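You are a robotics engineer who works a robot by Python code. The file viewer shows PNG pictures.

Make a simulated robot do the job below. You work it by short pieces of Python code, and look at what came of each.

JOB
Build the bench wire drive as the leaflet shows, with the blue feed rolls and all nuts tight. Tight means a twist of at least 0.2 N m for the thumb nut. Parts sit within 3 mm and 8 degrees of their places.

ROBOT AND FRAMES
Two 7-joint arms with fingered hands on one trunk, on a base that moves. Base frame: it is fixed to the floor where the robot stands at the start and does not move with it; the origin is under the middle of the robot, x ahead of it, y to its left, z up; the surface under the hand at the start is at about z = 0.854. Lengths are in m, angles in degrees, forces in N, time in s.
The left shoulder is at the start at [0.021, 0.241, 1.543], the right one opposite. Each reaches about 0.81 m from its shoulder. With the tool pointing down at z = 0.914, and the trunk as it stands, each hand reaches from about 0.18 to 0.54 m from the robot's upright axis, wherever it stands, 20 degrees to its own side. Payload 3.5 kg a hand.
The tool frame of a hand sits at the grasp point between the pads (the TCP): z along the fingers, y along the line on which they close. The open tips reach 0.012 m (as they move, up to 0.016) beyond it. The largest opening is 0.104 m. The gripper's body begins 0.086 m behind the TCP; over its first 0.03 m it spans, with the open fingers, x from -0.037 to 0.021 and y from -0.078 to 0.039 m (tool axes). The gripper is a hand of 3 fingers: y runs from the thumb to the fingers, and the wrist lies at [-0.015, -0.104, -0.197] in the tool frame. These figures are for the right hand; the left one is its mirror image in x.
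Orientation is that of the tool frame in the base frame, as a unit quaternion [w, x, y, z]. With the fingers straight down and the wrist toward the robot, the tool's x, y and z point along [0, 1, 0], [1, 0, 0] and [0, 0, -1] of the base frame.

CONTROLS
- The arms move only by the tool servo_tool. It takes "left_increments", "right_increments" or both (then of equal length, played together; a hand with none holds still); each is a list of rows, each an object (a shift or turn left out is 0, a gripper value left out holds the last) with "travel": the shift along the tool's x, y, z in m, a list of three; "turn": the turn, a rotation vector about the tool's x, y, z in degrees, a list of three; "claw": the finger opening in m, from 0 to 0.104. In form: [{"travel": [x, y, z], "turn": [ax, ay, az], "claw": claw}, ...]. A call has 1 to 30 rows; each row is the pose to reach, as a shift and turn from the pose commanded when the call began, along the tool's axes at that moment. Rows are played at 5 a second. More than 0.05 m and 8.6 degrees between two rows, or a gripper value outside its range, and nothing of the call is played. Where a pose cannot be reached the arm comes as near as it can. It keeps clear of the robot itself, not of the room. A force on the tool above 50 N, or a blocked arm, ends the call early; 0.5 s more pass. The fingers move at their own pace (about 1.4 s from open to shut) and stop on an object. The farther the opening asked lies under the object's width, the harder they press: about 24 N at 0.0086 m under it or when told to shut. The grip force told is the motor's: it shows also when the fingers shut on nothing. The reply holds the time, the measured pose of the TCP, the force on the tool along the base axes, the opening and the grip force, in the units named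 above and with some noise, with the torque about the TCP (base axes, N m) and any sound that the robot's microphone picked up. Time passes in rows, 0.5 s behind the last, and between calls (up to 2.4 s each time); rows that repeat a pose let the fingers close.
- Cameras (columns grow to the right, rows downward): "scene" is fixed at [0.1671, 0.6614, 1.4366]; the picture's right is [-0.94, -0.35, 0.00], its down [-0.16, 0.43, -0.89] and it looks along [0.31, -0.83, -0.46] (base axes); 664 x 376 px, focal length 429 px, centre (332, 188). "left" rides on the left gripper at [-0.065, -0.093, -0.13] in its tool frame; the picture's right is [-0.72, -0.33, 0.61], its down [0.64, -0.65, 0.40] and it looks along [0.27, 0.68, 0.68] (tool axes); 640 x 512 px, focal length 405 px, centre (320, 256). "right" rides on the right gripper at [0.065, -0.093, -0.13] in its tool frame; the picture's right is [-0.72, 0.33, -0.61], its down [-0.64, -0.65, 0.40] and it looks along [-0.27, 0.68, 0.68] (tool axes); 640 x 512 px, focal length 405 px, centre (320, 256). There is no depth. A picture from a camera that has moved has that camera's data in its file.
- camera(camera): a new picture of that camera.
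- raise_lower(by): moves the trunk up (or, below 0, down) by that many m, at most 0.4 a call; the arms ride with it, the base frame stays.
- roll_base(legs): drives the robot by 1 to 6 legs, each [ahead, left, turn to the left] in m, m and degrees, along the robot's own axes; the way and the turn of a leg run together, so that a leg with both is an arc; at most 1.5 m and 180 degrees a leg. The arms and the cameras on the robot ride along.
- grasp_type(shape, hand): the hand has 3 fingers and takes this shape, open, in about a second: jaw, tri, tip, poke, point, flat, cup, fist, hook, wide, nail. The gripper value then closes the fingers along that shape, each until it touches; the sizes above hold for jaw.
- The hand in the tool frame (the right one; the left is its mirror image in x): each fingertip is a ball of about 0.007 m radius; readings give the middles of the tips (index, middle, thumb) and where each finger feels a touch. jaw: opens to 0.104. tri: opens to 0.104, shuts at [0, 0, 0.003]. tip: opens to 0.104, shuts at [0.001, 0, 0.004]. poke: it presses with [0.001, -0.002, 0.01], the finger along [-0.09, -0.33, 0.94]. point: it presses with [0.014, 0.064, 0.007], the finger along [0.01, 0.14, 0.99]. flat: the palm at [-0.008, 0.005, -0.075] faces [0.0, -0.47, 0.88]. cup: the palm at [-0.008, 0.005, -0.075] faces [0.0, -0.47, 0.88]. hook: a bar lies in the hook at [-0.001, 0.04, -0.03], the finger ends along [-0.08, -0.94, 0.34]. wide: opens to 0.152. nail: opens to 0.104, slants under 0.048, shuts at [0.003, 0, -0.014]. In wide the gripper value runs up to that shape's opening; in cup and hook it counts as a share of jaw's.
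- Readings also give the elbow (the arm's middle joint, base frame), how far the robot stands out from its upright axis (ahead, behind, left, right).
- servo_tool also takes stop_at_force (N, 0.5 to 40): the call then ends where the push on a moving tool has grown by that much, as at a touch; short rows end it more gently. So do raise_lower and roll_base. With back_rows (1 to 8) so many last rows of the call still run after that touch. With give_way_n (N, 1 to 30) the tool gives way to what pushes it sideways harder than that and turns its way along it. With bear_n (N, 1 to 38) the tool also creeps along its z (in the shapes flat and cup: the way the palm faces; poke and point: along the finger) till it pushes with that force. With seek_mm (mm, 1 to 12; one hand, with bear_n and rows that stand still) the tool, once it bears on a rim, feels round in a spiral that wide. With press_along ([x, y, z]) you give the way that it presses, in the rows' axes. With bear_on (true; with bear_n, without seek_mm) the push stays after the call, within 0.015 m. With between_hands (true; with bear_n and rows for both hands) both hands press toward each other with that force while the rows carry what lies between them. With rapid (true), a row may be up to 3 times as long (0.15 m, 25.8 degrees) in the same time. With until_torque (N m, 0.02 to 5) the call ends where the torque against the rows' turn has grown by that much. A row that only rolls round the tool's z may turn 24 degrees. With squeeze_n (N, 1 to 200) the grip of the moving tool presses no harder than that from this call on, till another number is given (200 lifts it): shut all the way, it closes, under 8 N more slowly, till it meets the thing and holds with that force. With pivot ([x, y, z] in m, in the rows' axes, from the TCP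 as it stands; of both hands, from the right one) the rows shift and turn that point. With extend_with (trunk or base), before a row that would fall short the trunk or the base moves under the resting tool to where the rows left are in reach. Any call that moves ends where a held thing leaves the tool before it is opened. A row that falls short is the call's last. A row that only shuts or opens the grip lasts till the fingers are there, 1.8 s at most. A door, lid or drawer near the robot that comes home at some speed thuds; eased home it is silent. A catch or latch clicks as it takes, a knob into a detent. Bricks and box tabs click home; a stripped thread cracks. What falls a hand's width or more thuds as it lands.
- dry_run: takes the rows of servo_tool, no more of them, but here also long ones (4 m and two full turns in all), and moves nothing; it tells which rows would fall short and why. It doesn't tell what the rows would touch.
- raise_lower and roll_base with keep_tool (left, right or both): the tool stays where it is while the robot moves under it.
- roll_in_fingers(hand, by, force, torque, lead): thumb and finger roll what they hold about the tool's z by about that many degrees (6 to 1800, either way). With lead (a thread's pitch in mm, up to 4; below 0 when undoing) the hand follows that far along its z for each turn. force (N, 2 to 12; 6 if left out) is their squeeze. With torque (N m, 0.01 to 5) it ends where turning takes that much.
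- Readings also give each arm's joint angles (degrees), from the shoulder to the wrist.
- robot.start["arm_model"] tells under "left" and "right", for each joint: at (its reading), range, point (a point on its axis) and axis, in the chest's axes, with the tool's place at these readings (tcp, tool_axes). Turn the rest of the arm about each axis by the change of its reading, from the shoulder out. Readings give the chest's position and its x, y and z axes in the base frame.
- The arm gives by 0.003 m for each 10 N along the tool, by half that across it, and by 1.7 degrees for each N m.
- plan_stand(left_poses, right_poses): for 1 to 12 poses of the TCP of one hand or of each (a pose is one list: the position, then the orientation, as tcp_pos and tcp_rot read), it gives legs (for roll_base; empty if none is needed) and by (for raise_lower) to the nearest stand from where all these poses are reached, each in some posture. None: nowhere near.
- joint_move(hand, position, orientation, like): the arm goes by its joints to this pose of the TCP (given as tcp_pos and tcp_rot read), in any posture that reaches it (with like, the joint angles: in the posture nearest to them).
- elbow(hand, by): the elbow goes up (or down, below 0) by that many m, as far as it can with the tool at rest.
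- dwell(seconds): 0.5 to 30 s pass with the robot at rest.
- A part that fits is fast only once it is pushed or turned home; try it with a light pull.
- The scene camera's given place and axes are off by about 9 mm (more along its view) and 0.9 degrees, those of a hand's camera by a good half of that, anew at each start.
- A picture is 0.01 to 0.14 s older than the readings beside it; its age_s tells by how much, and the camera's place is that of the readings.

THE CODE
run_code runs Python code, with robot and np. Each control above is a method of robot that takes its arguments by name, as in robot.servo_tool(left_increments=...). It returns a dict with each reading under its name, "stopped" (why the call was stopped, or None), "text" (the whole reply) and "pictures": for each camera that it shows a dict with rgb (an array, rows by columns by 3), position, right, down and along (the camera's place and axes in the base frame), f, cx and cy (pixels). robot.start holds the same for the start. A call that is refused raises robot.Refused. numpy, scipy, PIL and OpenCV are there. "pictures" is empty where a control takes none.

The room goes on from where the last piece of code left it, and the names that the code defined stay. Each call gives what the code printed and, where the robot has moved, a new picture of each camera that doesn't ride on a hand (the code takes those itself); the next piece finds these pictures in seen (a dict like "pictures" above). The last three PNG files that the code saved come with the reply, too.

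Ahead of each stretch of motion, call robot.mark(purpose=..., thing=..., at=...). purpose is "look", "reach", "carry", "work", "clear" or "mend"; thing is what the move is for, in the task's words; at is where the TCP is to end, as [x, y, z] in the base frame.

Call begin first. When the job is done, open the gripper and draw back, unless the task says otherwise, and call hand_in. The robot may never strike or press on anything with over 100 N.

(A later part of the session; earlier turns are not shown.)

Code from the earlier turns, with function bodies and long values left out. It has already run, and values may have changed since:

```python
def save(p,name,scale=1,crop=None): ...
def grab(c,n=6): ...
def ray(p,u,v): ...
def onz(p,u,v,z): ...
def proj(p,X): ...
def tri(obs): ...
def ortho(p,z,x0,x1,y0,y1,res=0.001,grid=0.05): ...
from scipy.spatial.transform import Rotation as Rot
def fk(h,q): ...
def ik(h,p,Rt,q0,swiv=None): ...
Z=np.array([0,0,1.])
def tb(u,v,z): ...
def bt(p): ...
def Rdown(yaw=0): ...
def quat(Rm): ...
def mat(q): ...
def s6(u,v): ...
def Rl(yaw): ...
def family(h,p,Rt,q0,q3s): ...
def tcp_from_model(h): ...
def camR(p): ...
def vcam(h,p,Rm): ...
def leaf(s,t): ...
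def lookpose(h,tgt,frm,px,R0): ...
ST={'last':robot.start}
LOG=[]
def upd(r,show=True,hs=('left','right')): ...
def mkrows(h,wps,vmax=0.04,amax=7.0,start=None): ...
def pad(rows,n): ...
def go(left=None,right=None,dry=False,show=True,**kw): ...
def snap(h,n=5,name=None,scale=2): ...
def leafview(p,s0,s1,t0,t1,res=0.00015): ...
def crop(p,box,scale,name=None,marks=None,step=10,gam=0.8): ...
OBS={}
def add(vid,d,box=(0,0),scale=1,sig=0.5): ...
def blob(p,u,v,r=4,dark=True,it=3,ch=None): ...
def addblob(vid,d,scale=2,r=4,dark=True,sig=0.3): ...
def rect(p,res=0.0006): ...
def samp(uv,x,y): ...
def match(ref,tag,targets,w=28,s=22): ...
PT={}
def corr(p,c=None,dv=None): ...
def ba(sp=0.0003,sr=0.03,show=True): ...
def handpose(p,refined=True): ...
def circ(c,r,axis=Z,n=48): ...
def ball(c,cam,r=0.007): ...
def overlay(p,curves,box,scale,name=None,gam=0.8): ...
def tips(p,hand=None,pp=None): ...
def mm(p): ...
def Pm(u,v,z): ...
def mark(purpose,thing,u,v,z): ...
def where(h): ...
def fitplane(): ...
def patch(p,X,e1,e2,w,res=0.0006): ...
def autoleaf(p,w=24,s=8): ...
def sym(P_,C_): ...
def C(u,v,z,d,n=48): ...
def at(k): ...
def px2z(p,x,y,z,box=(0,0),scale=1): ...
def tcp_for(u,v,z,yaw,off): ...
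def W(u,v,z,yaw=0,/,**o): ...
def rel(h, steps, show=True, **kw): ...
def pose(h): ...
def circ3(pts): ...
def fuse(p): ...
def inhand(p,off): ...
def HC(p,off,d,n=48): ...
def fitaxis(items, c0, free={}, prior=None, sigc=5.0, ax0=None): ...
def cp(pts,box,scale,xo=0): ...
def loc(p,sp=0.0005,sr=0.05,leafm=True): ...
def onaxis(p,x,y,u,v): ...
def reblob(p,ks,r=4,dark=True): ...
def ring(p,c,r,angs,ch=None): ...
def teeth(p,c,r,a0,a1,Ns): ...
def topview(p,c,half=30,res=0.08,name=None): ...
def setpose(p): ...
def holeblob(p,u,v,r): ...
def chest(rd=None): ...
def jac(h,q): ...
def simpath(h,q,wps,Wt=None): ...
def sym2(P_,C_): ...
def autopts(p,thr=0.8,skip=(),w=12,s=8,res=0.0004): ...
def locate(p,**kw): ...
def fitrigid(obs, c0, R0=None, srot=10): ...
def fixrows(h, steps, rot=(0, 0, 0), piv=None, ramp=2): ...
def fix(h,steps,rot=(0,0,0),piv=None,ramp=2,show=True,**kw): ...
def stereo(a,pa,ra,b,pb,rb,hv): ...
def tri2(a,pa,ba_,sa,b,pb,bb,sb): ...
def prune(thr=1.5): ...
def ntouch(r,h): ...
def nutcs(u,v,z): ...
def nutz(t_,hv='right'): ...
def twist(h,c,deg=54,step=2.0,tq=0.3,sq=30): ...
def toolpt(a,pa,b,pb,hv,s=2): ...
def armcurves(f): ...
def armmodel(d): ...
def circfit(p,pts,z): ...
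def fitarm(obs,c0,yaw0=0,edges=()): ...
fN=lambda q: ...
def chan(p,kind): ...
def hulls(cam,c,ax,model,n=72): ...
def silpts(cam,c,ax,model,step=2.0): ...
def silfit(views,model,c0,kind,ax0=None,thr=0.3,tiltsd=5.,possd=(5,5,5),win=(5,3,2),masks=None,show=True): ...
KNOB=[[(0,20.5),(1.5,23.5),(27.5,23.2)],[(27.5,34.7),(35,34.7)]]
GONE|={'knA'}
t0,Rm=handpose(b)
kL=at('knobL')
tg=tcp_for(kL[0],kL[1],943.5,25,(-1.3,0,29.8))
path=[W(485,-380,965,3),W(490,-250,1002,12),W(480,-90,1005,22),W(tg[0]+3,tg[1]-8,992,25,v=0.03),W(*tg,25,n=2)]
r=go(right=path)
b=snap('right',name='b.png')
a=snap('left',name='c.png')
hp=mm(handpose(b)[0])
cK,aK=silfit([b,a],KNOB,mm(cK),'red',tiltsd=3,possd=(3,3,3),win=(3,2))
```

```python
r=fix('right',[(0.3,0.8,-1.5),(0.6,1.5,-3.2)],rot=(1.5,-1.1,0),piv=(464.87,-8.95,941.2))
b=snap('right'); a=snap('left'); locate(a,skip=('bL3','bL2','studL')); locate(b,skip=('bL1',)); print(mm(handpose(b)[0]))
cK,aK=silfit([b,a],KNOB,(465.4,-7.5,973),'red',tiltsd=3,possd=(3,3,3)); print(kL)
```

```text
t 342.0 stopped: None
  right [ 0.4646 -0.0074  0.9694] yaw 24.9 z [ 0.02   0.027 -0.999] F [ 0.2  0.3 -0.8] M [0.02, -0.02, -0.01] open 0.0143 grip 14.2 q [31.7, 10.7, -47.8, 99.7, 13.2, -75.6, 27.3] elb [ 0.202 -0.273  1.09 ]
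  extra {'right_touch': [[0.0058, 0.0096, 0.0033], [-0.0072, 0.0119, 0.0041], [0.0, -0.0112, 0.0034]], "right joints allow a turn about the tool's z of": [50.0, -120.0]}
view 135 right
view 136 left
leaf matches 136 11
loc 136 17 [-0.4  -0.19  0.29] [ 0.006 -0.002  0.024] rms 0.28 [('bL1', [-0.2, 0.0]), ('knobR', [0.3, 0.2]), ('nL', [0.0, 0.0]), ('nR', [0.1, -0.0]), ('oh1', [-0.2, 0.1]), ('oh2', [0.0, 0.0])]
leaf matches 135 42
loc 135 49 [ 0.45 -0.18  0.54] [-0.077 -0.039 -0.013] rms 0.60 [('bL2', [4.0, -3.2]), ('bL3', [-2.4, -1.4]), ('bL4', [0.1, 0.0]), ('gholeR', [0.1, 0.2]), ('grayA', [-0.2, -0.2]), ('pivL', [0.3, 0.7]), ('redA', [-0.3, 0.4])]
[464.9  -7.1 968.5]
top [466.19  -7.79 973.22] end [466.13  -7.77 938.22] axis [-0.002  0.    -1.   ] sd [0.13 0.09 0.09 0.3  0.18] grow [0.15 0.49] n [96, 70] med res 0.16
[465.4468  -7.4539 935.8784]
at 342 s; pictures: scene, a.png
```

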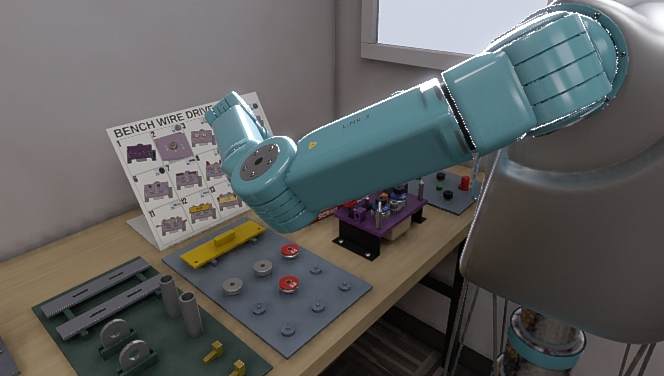

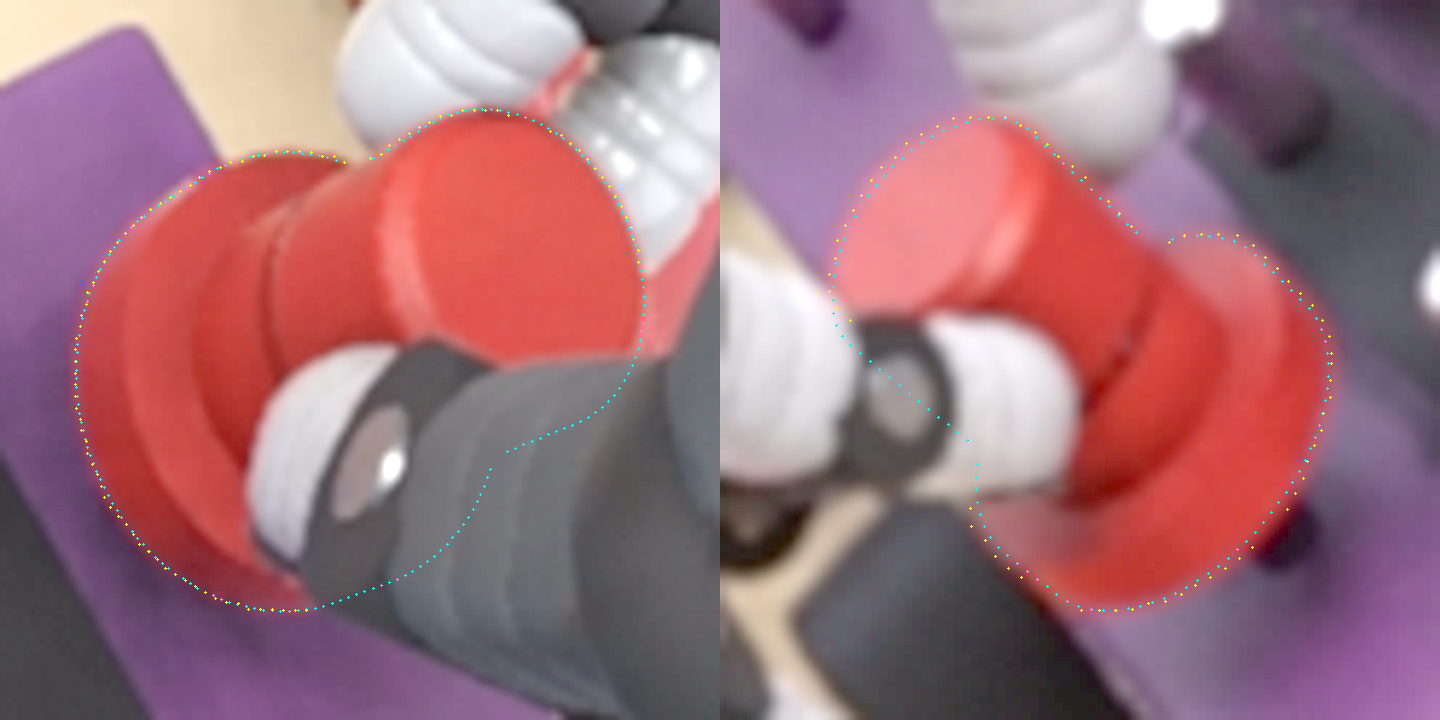

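```python
r=rel('right',[(-0.8,0.3,-d) for d in (0.5,2,4,7,10,13,15,16.5,18,19.5)],stop_at_force=5)
b=snap('right'); a=snap('left'); locate(a,skip=('bL3','bL2','studL')); locate(b,skip=('bL1','bL2','bL3')); hp=mm(handpose(b)[0]); print(hp)
cK,aK=silfit([b,a],KNOB,(465.4,-7.5,hp[2]+4.7),'red',tiltsd=3,possd=(3,3,3))
```

```text
t 344.8 stopped: stopped in row 10 (right hand): the force on the tool changed by as much as was asked; the commanded pose now lies on the row's line, as far along as the tool got
  right [ 0.4639 -0.0059  0.9519] yaw 24.9 z [ 0.02   0.027 -0.999] F [-0.4 -0.8 -1. ] M [0.0, 0.03, 0.0] open 0.0144 grip 13.9 q [30.6, 10.6, -48.3, 97.5, 12.2, -72.7, 27.2] elb [ 0.192 -0.279  1.088]
  extra {'right_touch': [[0.0056, 0.0104, 0.0044], [-0.0067, 0.0109, 0.004], [0.0006, -0.0101, 0.0026]], "right joints allow a turn about the tool's z of": [50.0, -120.0], 'heard': 'snap', 'stopped in row 10 (right hand)': "the force on the tool changed by as much as was asked; the commanded pose now lies on the row's line, as far along as the tool got"}
view 137 right
view 138 left
leaf matches 138 11
loc 138 16 [-0.42 -0.2   0.3 ] [ 0.002 -0.002  0.022] rms 0.28 [('bL1', [-0.2, -0.0]), ('knobR', [0.4, 0.1]), ('nL', [-0.1, 0.0]), ('nR', [0.1, 0.0]), ('oh2', [0.1, 0.0])]
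leaf matches 137 38
loc 137 43 [1.05 0.52 0.26] [-0.009 -0.044  0.02 ] rms 0.12 [('bL4', [0.1, -0.1]), ('gholeR', [0.0, 0.1]), ('grayA', [0.1, -0.2]), ('pivL', [0.5, 0.6]), ('redA', [-0.2, 0.2])]
[464.6  -6.5 951.7]
top [465.4   -7.25 956.56] end [465.66  -7.26 921.56] axis [ 0.007 -0.    -1.   ] sd [0.14 0.09 0.09 0.33 0.18] grow [0.24 0.16] n [75, 71] med res 0.21
at 345 s; pictures: scene, a.png
```

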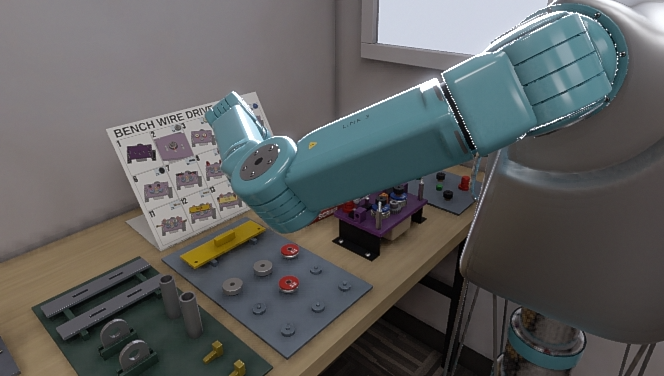

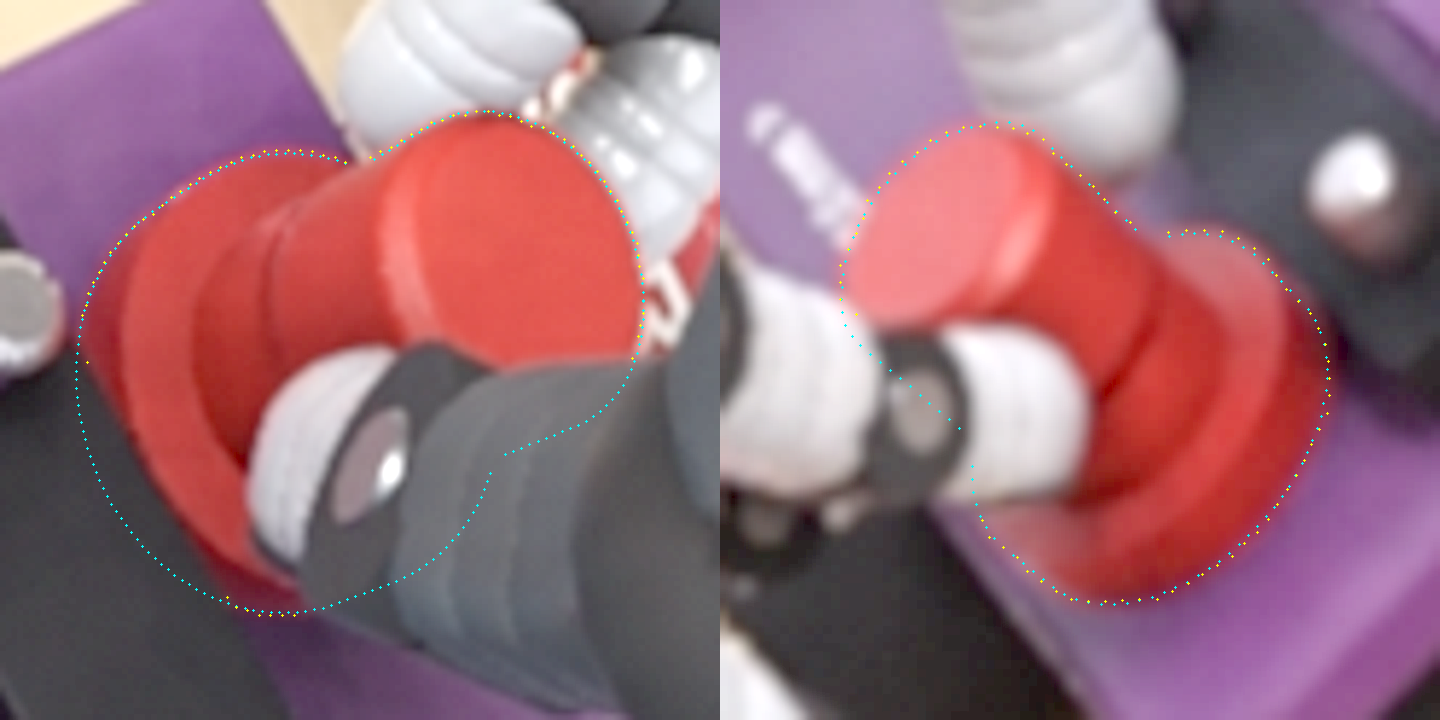

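```python
mark('work','red knob',464.6,-6.5,952)
r=rel('right',[(0,0,1),(0,0,2),(0,0,2.5),(0,0,2.5),(0,0,2.5)],stop_at_force=4)
b=snap('right'); locate(b,skip=('bL1','bL2','bL3')); hp=mm(handpose(b)[0]); print(hp)
a=snap('left'); locate(a,skip=('bL3','bL2','studL'))
cK,aK=silfit([b,a],KNOB,(465.4,-7.5,957),'red',tiltsd=3,possd=(3,3,3))
```

```text
t 346.0 stopped: stopped in row 4 (right hand): the force on the tool changed by as much as was asked; the commanded pose now lies on the row's line, as far along as the tool got
  right [ 0.4639 -0.0059  0.952 ] yaw 24.9 z [ 0.02   0.027 -0.999] F [-0.9  1.3 -1.2] M [0.0, 0.0, 0.0] open 0.0143 grip 14.0 q [30.5, 10.6, -48.3, 97.6, 12.2, -72.7, 27.2] elb [ 0.191 -0.275  1.086]
  extra {'right_touch': [[0.0057, 0.0102, 0.0038], [-0.007, 0.0104, 0.0048], [-0.0001, -0.0109, 0.0033]], "right joints allow a turn about the tool's z of": [50.0, -120.0], 'stopped in row 4 (right hand)': "the force on the tool changed by as much as was asked; the commanded pose now lies on the row's line, as far along as the tool got"}
view 139 right
leaf matches 139 38
loc 139 43 [1.11 0.44 0.21] [-0.005 -0.046  0.028] rms 0.12 [('bL4', [0.2, -0.1]), ('gholeR', [-0.1, -0.0]), ('grayA', [-0.0, -0.2]), ('pivL', [0.5, 0.6]), ('redA', [-0.2, 0.2])]
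[464.5  -6.5 951.9]
view 140 left
leaf matches 140 11
loc 140 16 [-0.46 -0.18  0.3 ] [ 0.002 -0.001  0.022] rms 0.29 [('bL1', [-0.3, 0.0]), ('knobR', [0.4, 0.2]), ('nL', [-0.0, 0.1]), ('nR', [0.1, -0.0]), ('oh2', [0.1, 0.0])]
top [465.41  -7.25 956.63] end [465.62  -7.19 921.63] axis [ 0.006  0.002 -1.   ] sd [0.15 0.09 0.09 0.34 0.18] grow [0.16 0.18] n [75, 69] med res 0.18
at 346 s; pictures: scene, a.png
```

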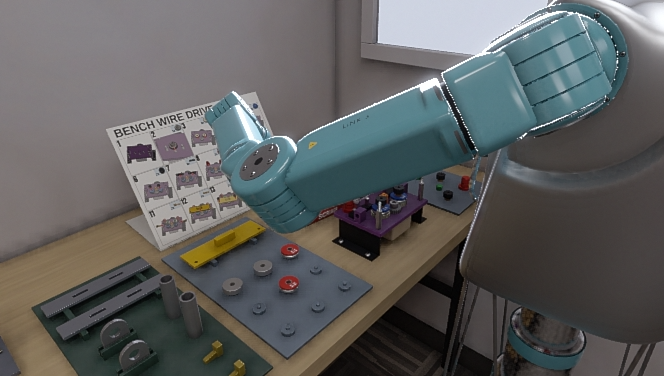

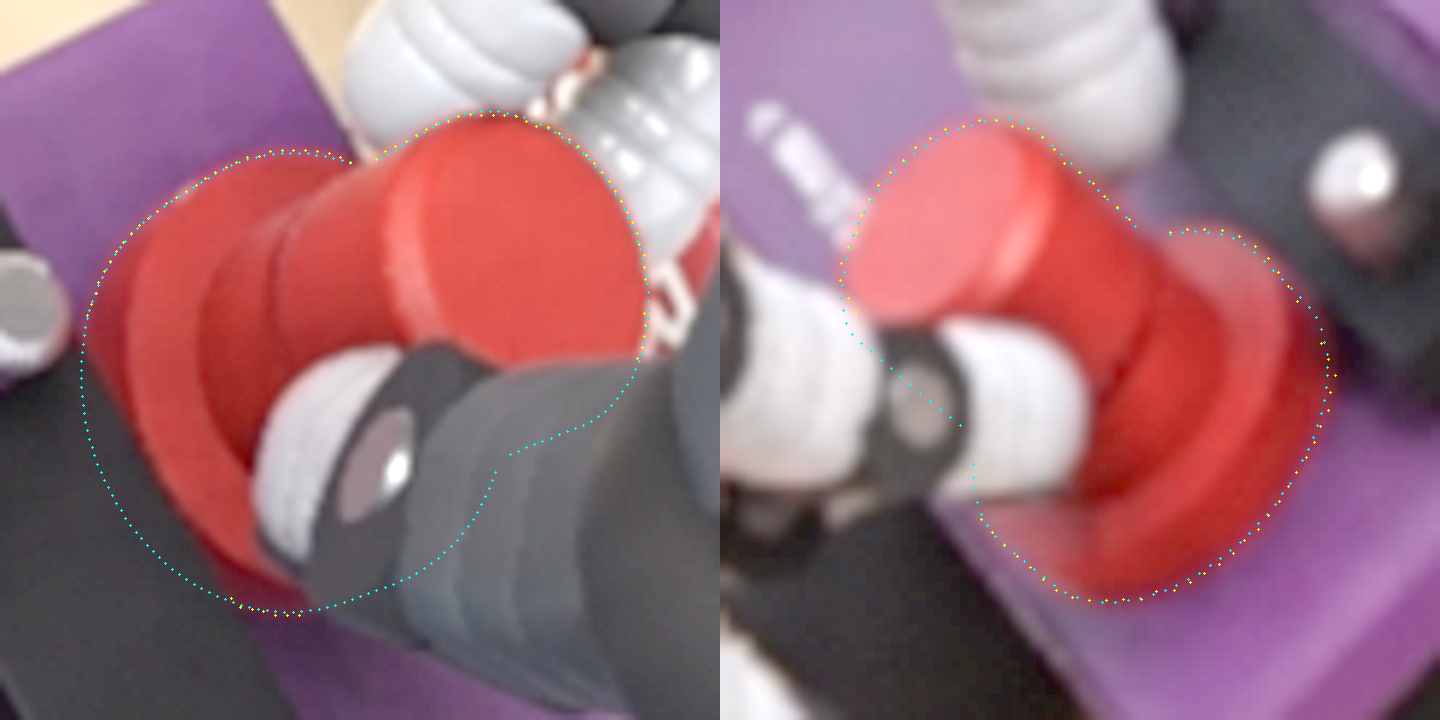

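```python
GONE|={'knobL'}
mark('clear','red knob',464.5,-6.5,985)
r=rel('right',[(0,0,0,0.029),(0,0,0,0.029),(0,0,14,0.029),(0,0,36,0.029)])
path=[W(460,-100,1012,15,claw=0.04),W(420,-270,1005,-10),W(365,-375,955,-25),W(355,-391,922,-25,v=0.02)]
for w,o in zip(path,simpath('right',ST['last']['right_joint angles'],path)): print(mm(w[0]),o)
go(right=path,dry=True)
```

```text
t 348.2 stopped: None
  right [ 0.4639 -0.0063  0.9887] yaw 24.9 z [ 0.02   0.027 -0.999] F [-0.7  0.3  0. ] M [0.01, 0.02, 0.0] open 0.028 grip 0.0 q [32.8, 10.3, -46.9, 102.1, 13.9, -79.1, 27.1] elb [ 0.204 -0.275  1.095]
  extra {"right joints allow a turn about the tool's z of": [60.0, -130.0]}
[ 460. -100. 1012.] (array([ 29.8,  20. , -39. , 113.4,  16.2, -87.5,  30.7]), array([ 188. , -327.9, 1095.1]))
[ 420. -270. 1005.] (array([ 11.5,  37.8, -19.9, 126.5,  15.9, -88.8,  43.8]), array([ 100.3, -418.5, 1105.2]))
[ 365. -375.  955.] (array([-12.6,  45.2,  -3.3, 126.2,  13.4, -76.3,  53.3]), array([   7.4, -453.9, 1128.3]))
[ 355. -391.  922.] (array([-17.2,  44.7,  -2.3, 121.5,  11.6, -68.3,  53.1]), array([ -10.2, -452.5, 1130. ]))
14 every row is in reach
right fingertips at the last pose, as now bent (base frame): [[0.217, -0.5, 0.918], [0.204, -0.513, 0.918], [0.179, -0.474, 0.92]]
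at 348 s; pictures: scene
```

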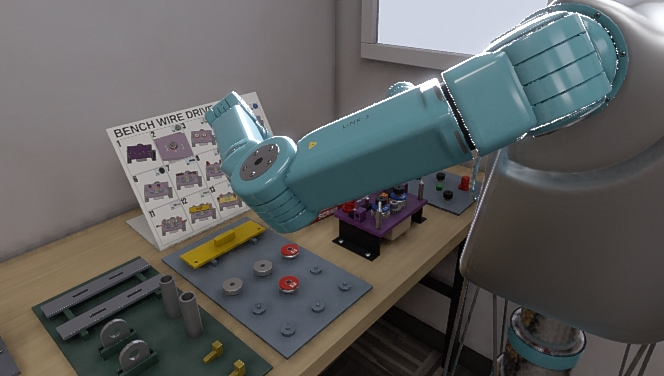

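```python
mark('reach','red knob',355,-391,890)
r=go(right=path)
b=snap('right',name='b.png'); locate(b); print(mm(handpose(b)[0]))
g,rt=chan(b,'red'); m=(rt>0.35)&(g>15); ys,xs=np.nonzero(m[256:,:]); print(xs.mean(),ys.mean()+256); c0=px2z(b,xs.mean(),ys.mean()+256,876); print(c0)
cK,aK=silfit([b],KNOB,(c0[0],c0[1],895.1),'red',tiltsd=0.1,possd=(5,5,0.3),win=(9,5,3,2))
```

```text
t 351.2 stopped: stopped in row 13 (right hand): the arm was blocked (forearm on something outside); the commanded pose is now the measured one
  right [ 0.3763 -0.353   0.9662] yaw -22.0 z [ 0.002  0.007 -1.   ] F [-1.2 -0.2 -0.3] M [0.0, 0.03, 0.02] open 0.037 grip 0.1 q [-7.2, 47.8, -8.8, 127.1, 15.3, -78.0, 55.0] elb [ 0.031 -0.463  1.134]
  extra {"right joints allow a turn about the tool's z of": [50.0, -230.0], 'the right forearm leant on something, up to 16 N': '', 'stops so far': 1, 'stopped in row 13 (right hand)': 'the arm was blocked (forearm on something outside); the commanded pose is now the measured one'}
view 141 right
leaf matches 141 0
loc 141 2 [-0.51 -0.64  0.18] [ 0.017 -0.022 -0.018] rms 0.15 [('tubeA', [-0.2, 0.1]), ('nut4', [0.0, -0.2])]
[ 376.5 -351.9  965.4]
261.2005012531328 445.1428571428571
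[ 348.1 -390.2  876. ]
top [ 353.16 -396.84  895.09] end [ 353.15 -396.85  860.09] axis [-0. -0. -1.] sd [0.12 0.19 0.3  0.09 0.1 ] grow [-0.17] n [66] med res 0.16
at 351 s; pictures: scene, b.png, a.png
```

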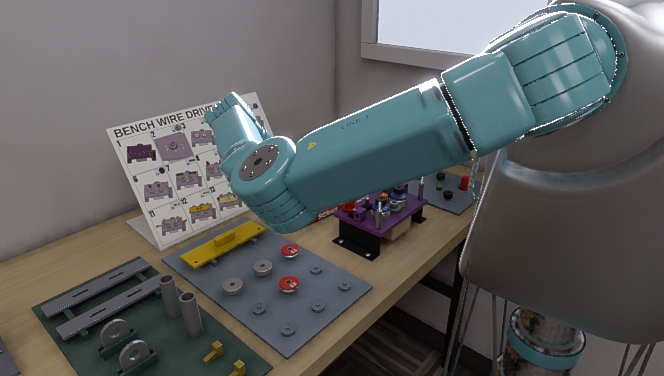

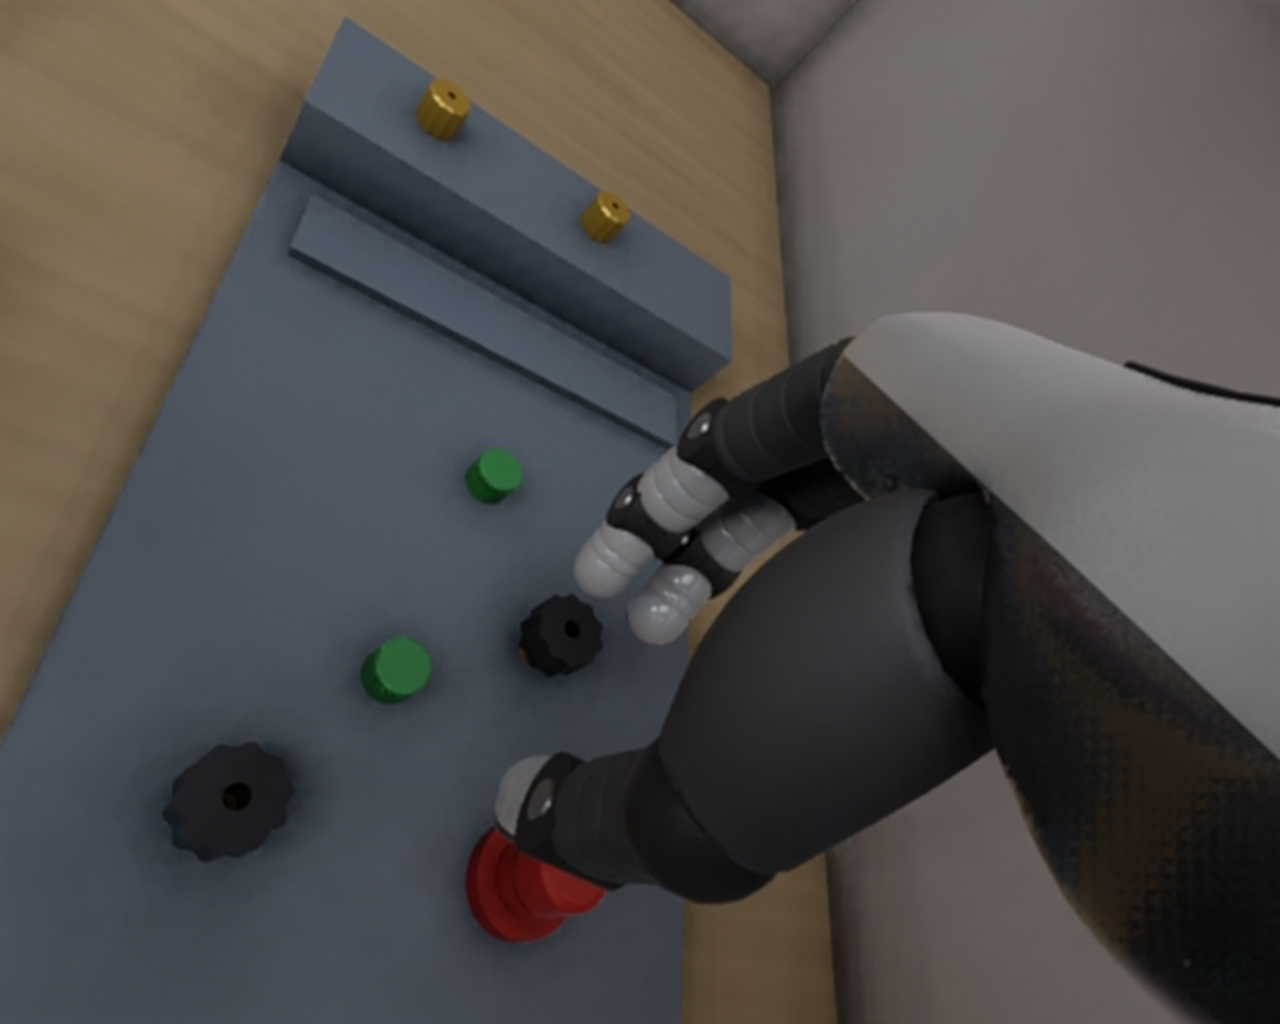

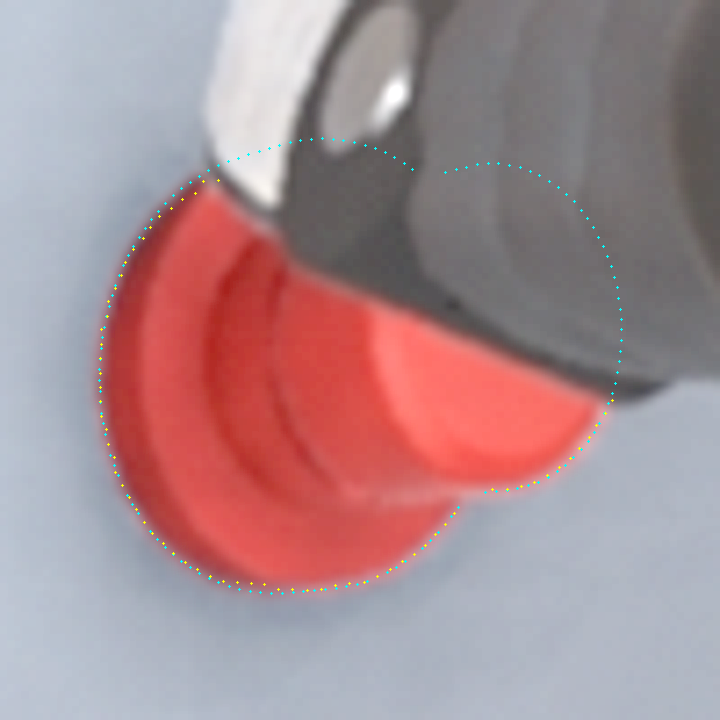

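```python
print(r['text'])
s_=snap('scene',name='a.png'); cs_=corr(s_)
def onv(cam,x,y,vv):
    d=bt(ray(cam,x,y)); o=mm(cam['position']); return (o+d*(vv-o[1])/d[1]).round(0)
for q in [(361,43),(362,57),(440,52),(440,66),(375,42)]: print(q,onv(cs_,*q,-575),onv(cs_,*q,-525))
c_,Cx=chest(); pts=fk('right',r['right_joint angles'])[2]; print([mm(Cx@p+c_) for p in pts])
print([(round(l['clock']),(bt(l['right_elbow'])*1000).round().tolist()) for l in LOG if 'right_elbow' in l and bt(l['right_elbow'])[1]<-0.44])
```

```text
clock: 351.2
left_tcp_pos: [0.521, -0.0339, 1.0056]
left_tcp_rot: [-0.001, 0.975, -0.223, 0.001]
left_force: [-0.4, 0.4, 0.5]
left_wrist_torque: [-0.01, -0.01, 0.0]
left_opening: 0.0546
left_finger_force: 0.1
left_shape: jaw
left_fingertips: [[-0.0059, 0.0346, 0.0042], [0.0104, 0.0345, 0.0037], [-0.0002, -0.0361, 0.0031]]
left_joint angles: [57.9, 29.8, -54.4, 70.2, 90.5, -78.8, -67.8]
left_elbow: [0.3818, 0.2504, 1.1992]
right_tcp_pos: [0.2289, -0.4624, 0.9662]
right_tcp_rot: [-0.002, 0.915, 0.403, 0.003]
right_force: [-1.2, 0.2, -0.3]
right_wrist_torque: [0.0, 0.03, 0.02]
right_opening: 0.037
right_finger_force: 0.1
right_shape: tri
right_fingertips: [[0.009, 0.0267, 0.0041], [-0.0096, 0.0273, 0.0042], [-0.0016, -0.0271, 0.0028]]
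right_joint angles: [-7.2, 47.8, -8.8, 127.1, 15.3, -78.0, 55.0]
right_elbow: [-0.1332, -0.444, 1.1344]
right joints allow a turn about the tool's z of: [50.0, -230.0]
the right forearm leant on something, up to 16 N
trunk travel left (down, up): [-0.437, 0.318]
robot x, y, heading: [0.0025, 0.0009, -20.6]
stands out: [0.574, 0.24, 0.448, 0.538]
chest position: [0.0156, -0.0062, 1.3433]
chest axes: [[0.9352, -0.3513, -0.0448], [0.3516, 0.9361, -0.0004], [0.0421, -0.0154, 0.999]]
stops so far: 1
stopped in row 13 (right hand): the arm was blocked (forearm on something outside); the commanded pose is now the measured one
view 142 scene
(361, 43) [ 874. -575. 1190.] [ 836. -525. 1200.]
(362, 57) [ 869. -575. 1143.] [ 831. -525. 1155.]
(440, 52) [ 566. -575. 1193.] [ 540. -525. 1203.]
(440, 66) [ 561. -575. 1151.] [ 536. -525. 1162.]
(375, 42) [ 814. -575. 1199.] [ 778. -525. 1209.]
[array([  36.5, -173.9, 1342.5]), array([  36.4, -240.9, 1342.5]), array([  26. , -307.9, 1282.6]), array([  29.1, -461.4, 1134.9]), array([ 117.1, -429.6, 1130.6]), array([ 274.4, -329.8, 1163.9]), array([ 305.1, -341.8, 1120. ])]
[(66, [76.0, -445.0, 1123.0]), (93, [147.0, -442.0, 1150.0]), (96, [147.0, -442.0, 1150.0]), (98, [147.0, -442.0, 1150.0]), (101, [147.0, -442.0, 1150.0]), (104, [147.0, -442.0, 1150.0]), (108, [150.0, -444.0, 1146.0]), (110, [150.0, -444.0, 1146.0]), (113, [150.0, -444.0, 1146.0]), (115, [150.0, -444.0, 1146.0]), (116, [150.0, -444.0, 1146.0]), (333, [94.0, -448.0, 1125.0]), (338, [93.0, -449.0, 1129.0]), (351, [31.0, -463.0, 1134.0])]
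at 351 s; pictures: a.png
```

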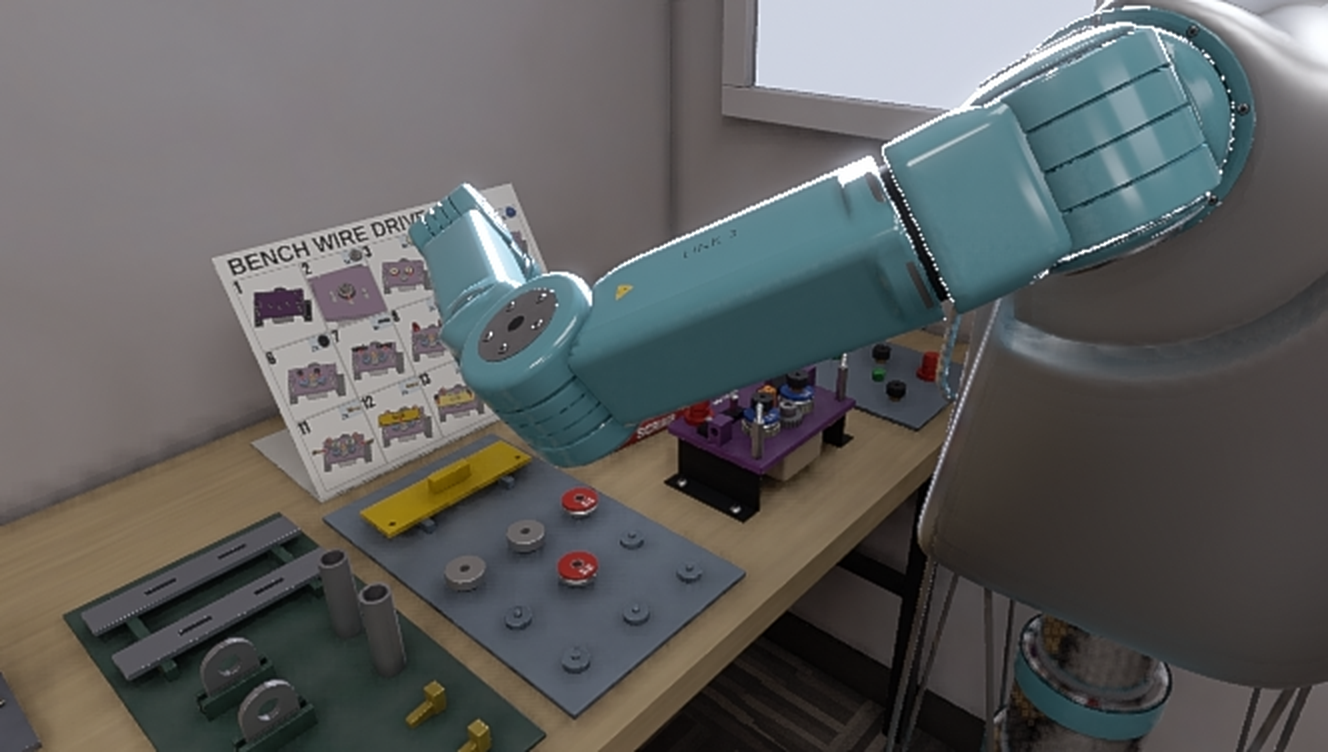

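```python
mark('mend','red knob',353.2,-396.8,890)
r=upd(robot.elbow(hand='right',by=-0.035),hs=['right']); print(r['stands out'])
path=[W(358,-388,930,-25,v=0.03),W(352.7,-396.6,912,-25,v=0.02)]
for w,o in zip(path+[W(352.7,-396.6,890,-25)],simpath('right',ST['last']['right_joint angles'],path+[W(352.7,-396.6,890,-25)])): print(mm(w[0]),o)
```

```text
t 352.0 stopped: None
  right [ 0.376  -0.3533  0.9663] yaw -21.9 z [ 0.     0.008 -1.   ] F [-0.1 -0.3 -0.1] M [-0.01, -0.01, 0.01] open 0.037 grip 0.1 q [-8.3, 39.0, -2.7, 127.2, 13.2, -80.5, 45.5] elb [ 0.018 -0.43   1.102]
  extra {'the right forearm leant on something, up to 7 N': '', 'stops so far': 1}
[0.574, 0.24, 0.448, 0.504]
[ 358. -388.  930.] (array([-16.3,  39.1,   1.7, 122.6,  11.7, -71.4,  46.3]), array([ -12.7, -430.7, 1111.1]))
[ 352.7 -396.6  912. ] (array([-18.3,  38.8,   2.1, 119.8,  11.1, -67. ,  46. ]), array([ -21. , -429.5, 1111.9]))
[ 352.7 -396.6  890. ] (array([-18. ,  37.2,   0.5, 116.1,   9.1, -63.3,  46. ]), array([ -21.8, -422.4, 1106.5]))
at 352 s; pictures: scene
```

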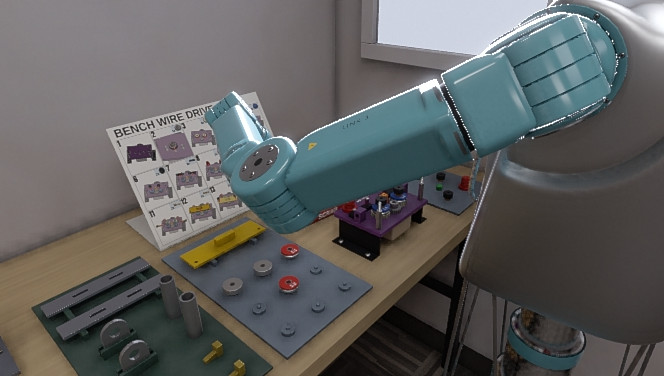

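```python
mark('reach','red knob',353.2,-396.8,890)
vK1=b
r=go(right=path); print(r['stands out'])
b=snap('right'); locate(b); print(mm(handpose(b)[0]))
cK,aK=silfit([b],KNOB,(353.2,-396.8,895.1),'red',tiltsd=0.1,possd=(5,5,0.3))
```

```text
t 353.2 stopped: None
  right [ 0.3536 -0.3966  0.9118] yaw -24.9 z [ 0.001  0.001 -1.   ] F [0.3 0.1 0.8] M [0.0, -0.02, 0.02] open 0.037 grip 0.1 q [-18.1, 38.6, 2.1, 119.8, 10.9, -66.9, 45.8] elb [-0.021 -0.429  1.113]
  extra {"right joints allow a turn about the tool's z of": [220.0, -50.0], 'stops so far': 1}
[0.574, 0.24, 0.448, 0.502]
view 143 right
leaf matches 143 0
loc 143 1 [ 0.34 -0.46  0.01] [0.014 0.012 0.003] rms 0.06 [('nut4', [0.1, -0.1])]
[ 353.6 -396.3  911.8]
top [ 353.26 -396.89  895.09] end [ 353.29 -396.9   860.09] axis [ 0.001 -0.    -1.   ] sd [0.11 0.17 0.29 0.1  0.1 ] grow [0.08] n [109] med res 0.19
at 353 s; pictures: scene, a.png
```

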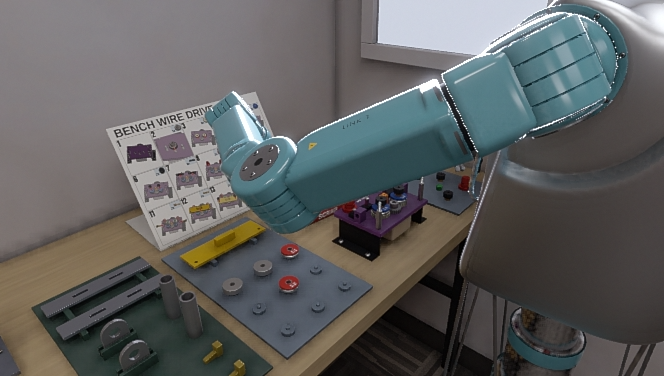

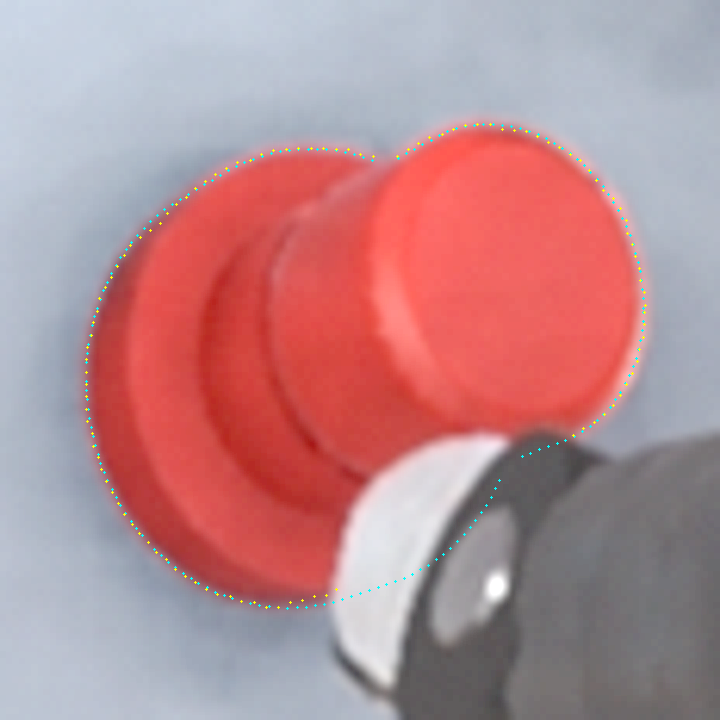

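```python
t_=tcp_for(353.3,-396.9,890,-25,(-0.6,0.3,0)); setpose(b)
r=go(right=[W(t_[0],t_[1],901,-25,n=1,claw=0.034),W(*t_,-25,n=2)],stop_at_force=5)
if r['stopped'] is None:
    r=rel('right',[(0,0,0,0.0),(0,0,0),(0,0,0)],squeeze_n=14)
    if ntouch(r,'right')==3:
        mark('carry','red knob',463.6,-139.2,952)
        r=rel('right',[(0,0,4),(2,2,14),(6,6,30)]); print(r['stands out'])
b=snap('right'); locate(b); hp=mm(handpose(b)[0]); print(hp)
cK,aK=silfit([b],KNOB,(hp[0],hp[1],hp[2]+5.1),'red',tiltsd=3,possd=(3,3,0.5))
t0,Rm=handpose(b); offK=Rm.T@(cK+aK*0.035-t0)*1000; print('in hand top',(Rm.T@(cK-t0)*1000).round(2),'end',offK.round(2),'axis',(Rm.T@aK).round(3))
kR=at('knobR'); print(kR); tg=tcp_for(kR[0],kR[1],942.5,10,offK)
path=[W(390,-360,955,-25),W(450,-270,985,-12),W(tg[0]+2,tg[1]-25,992,8,v=0.03),W(tg[0],tg[1]-3,982,10,n=1),W(*tg,10,n=1)]
for w,o in zip(path,simpath('right',ST['last']['right_joint angles'],path)): print(mm(w[0]),o)
```

```text
t 354.5 stopped: None
  right [ 0.3537 -0.397   0.8911] yaw -24.9 z [ 0.001  0.001 -1.   ] F [-0.2  0.5  0.5] M [0.0, 0.04, 0.0] open 0.0353 grip 0.0 q [-17.9, 37.0, 0.6, 116.1, 9.0, -63.4, 45.6] elb [-0.021 -0.422  1.106]
  extra {"right joints allow a turn about the tool's z of": [210.0, -50.0], 'stops so far': 1}
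t 356.2 stopped: None
  right [ 0.3538 -0.3971  0.891 ] yaw -24.9 z [ 0.003 -0.    -1.   ] F [ 0.1 -0.5  1.7] M [0.02, 0.01, 0.0] open 0.0176 grip 9.9 q [-17.9, 36.9, 0.6, 116.1, 8.9, -63.3, 45.6] elb [-0.021 -0.422  1.106]
  extra {'left_mean force': [0.03, 0.05, -0.11], 'right_mean force': [0.06, -0.13, 0.3], 'right_touch': [[0.006, 0.0084, 0.0044], [-0.0059, 0.0087, 0.0034], [-0.0014, -0.0144, 0.0033]], "right joints allow a turn about the tool's z of": [210.0, -50.0], 'stops so far': 1}
t 357.6 stopped: None
  right [ 0.3591 -0.3915  0.9198] yaw -24.8 z [ 0.  0. -1.] F [ 1.6 -0.6 -1.1] M [-0.02, 0.0, 0.01] open 0.0162 grip 10.1 q [-16.0, 38.2, 1.3, 120.7, 11.0, -69.8, 45.5] elb [-0.013 -0.428  1.108]
  extra {'right_touch': [[0.0056, 0.0084, 0.0034], [-0.0061, 0.0097, 0.004], [-0.0005, -0.013, 0.0027]], "right joints allow a turn about the tool's z of": [220.0, -230.0], 'stops so far': 1}
[0.574, 0.24, 0.448, 0.5]
view 144 right
leaf matches 144 0
loc 144 1 [-0.63 -0.49 -0.06] [ 0.015 -0.017  0.001] rms 0.08 [('nut4', [-0.1, -0.1])]
[ 359.3 -389.9  920.1]
top [ 357.15 -389.21  925.14] end [ 357.34 -388.31  890.15] axis [ 0.005  0.026 -1.   ] sd [0.22 0.37 0.47 0.26 0.42] grow [-0.13] n [110] med res 0.16
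in hand top [-0.3  -2.24 -4.99] end [ 0.63 -2.44 30.  ] axis [ 0.027 -0.006  1.   ]
[ 463.6691 -139.282   935.8268]
[ 390. -360.  955.] (array([ -5.6,  36.6,  -3.8, 122.9,  10.4, -80.4,  45.8]), array([  29.4, -418. , 1096.3]))
[ 450. -270.  985.] (array([ 13.2,  30.3, -17.8, 118.2,  11.2, -86.5,  38.4]), array([ 111.6, -384.4, 1085.9]))
[ 468.2 -164.5  992. ] (array([ 22.8,  23.4, -29.3, 113.4,  15.1, -84.4,  28. ]), array([ 157. , -347. , 1084.9]))
[ 466.2 -142.5  982. ] (array([ 22.9,  21.3, -31.9, 111.8,  13.5, -83.1,  27.8]), array([ 158.3, -335.5, 1081.1]))
[ 466.2 -139.5  972.5] (array([ 22.3,  20.9, -32.5, 110.6,  12.5, -81.5,  28. ]), array([ 155.6, -333.3, 1079. ]))
at 358 s; pictures: scene, a.png
```

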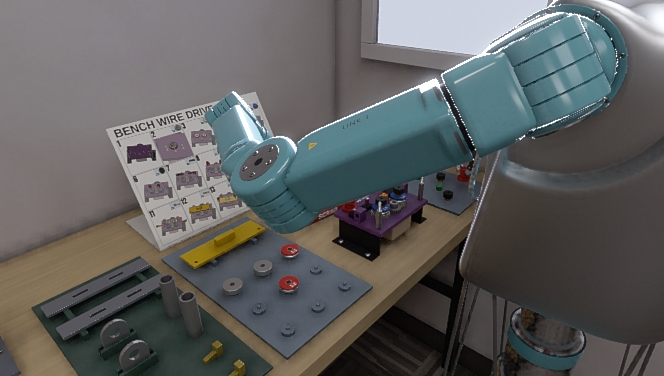

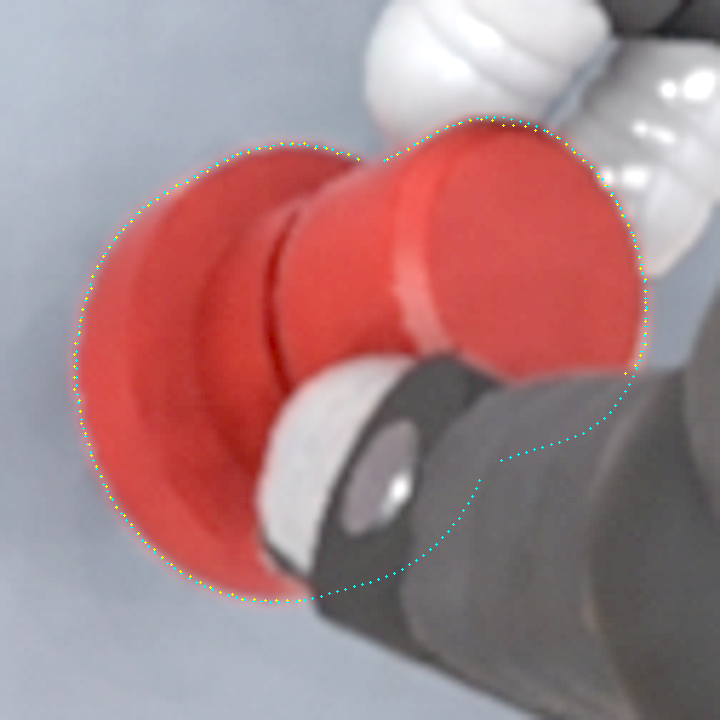

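```python
def Ralign(yaw,axh,tgt=-Z):
    R0=Rdown(yaw) if np.isscalar(yaw) else yaw; v0=R0@np.array(axh); v0/=np.linalg.norm(v0); cr=np.cross(v0,tgt); s=np.linalg.norm(cr)
    return (Rot.from_rotvec(cr/s*np.arctan2(s,v0@tgt)).as_matrix() if s>1e-9 else np.eye(3))@R0
Rk=Ralign(10,Rm.T@aK); tg=tcp_for(kR[0],kR[1],941.5,Rk,offK)
path=[W(390,-360,955,-25),W(450,-270,985,-12),W(tg[0]+2,tg[1]-25,992,8,v=0.03),W(tg[0],tg[1]-3,982,Rk,n=1),W(*tg,Rk,n=2)]
setpose(b); r=go(right=path)
b=snap('right',name='b.png'); a=snap('left'); locate(a,skip=('bL3','bL2','studL')); locate(b); hp=mm(handpose(b)[0]); print(hp)
cK,aK=silfit([b,a],KNOB,mm(inhand(b,(-0.3,-2.2,-5))),'red',tiltsd=3,possd=(3,3,3)); print(kR)
```

```text
t 360.5 stopped: None
  right [ 0.4669 -0.14    0.971 ] yaw 9.8 z [ 0.014 -0.024 -1.   ] F [-0.  -0.8  0.3] M [0.02, -0.01, -0.02] open 0.017 grip 10.3 q [22.3, 20.1, -32.9, 110.3, 10.4, -81.7, 27.6] elb [ 0.157 -0.328  1.078]
  extra {'right_touch': [[0.0065, 0.008, 0.0043], [-0.0061, 0.009, 0.003], [-0.0013, -0.014, 0.0029]], "right joints allow a turn about the tool's z of": [80.0, -200.0], 'stops so far': 1}
view 145 right
view 146 left
leaf matches 146 11
loc 146 17 [-0.42 -0.12  0.31] [ 0.011 -0.003  0.025] rms 0.28 [('bL1', [-0.3, 0.1]), ('pivR', [0.2, -0.1]), ('nL', [0.1, -0.0]), ('nR', [0.2, -0.2]), ('oh1', [-0.2, 0.1]), ('oh2', [0.0, 0.1])]
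leaf matches 145 11
loc 145 17 [0.23 0.03 1.25] [-0.019 -0.027 -0.003] rms 0.74 [('pivR', [-1.1, 1.7]), ('blk2', [1.6, 3.3]), ('tubeB', [-0.4, 0.2]), ('nR', [-0.6, 0.5]), ('oh1', [0.5, 0.0]), ('oh2', [0.0, -0.2])]
[ 467.8 -139.9  970.6]
top [ 466.79 -140.96  974.54] end [ 466.79 -141.96  939.55] axis [ 0.    -0.029 -1.   ] sd [0.17 0.11 0.14 0.33 0.23] grow [-0.02  0.  ] n [108, 58] med res 0.20
[ 463.6691 -139.282   935.8268]
at 361 s; pictures: scene, b.png, a.png
```

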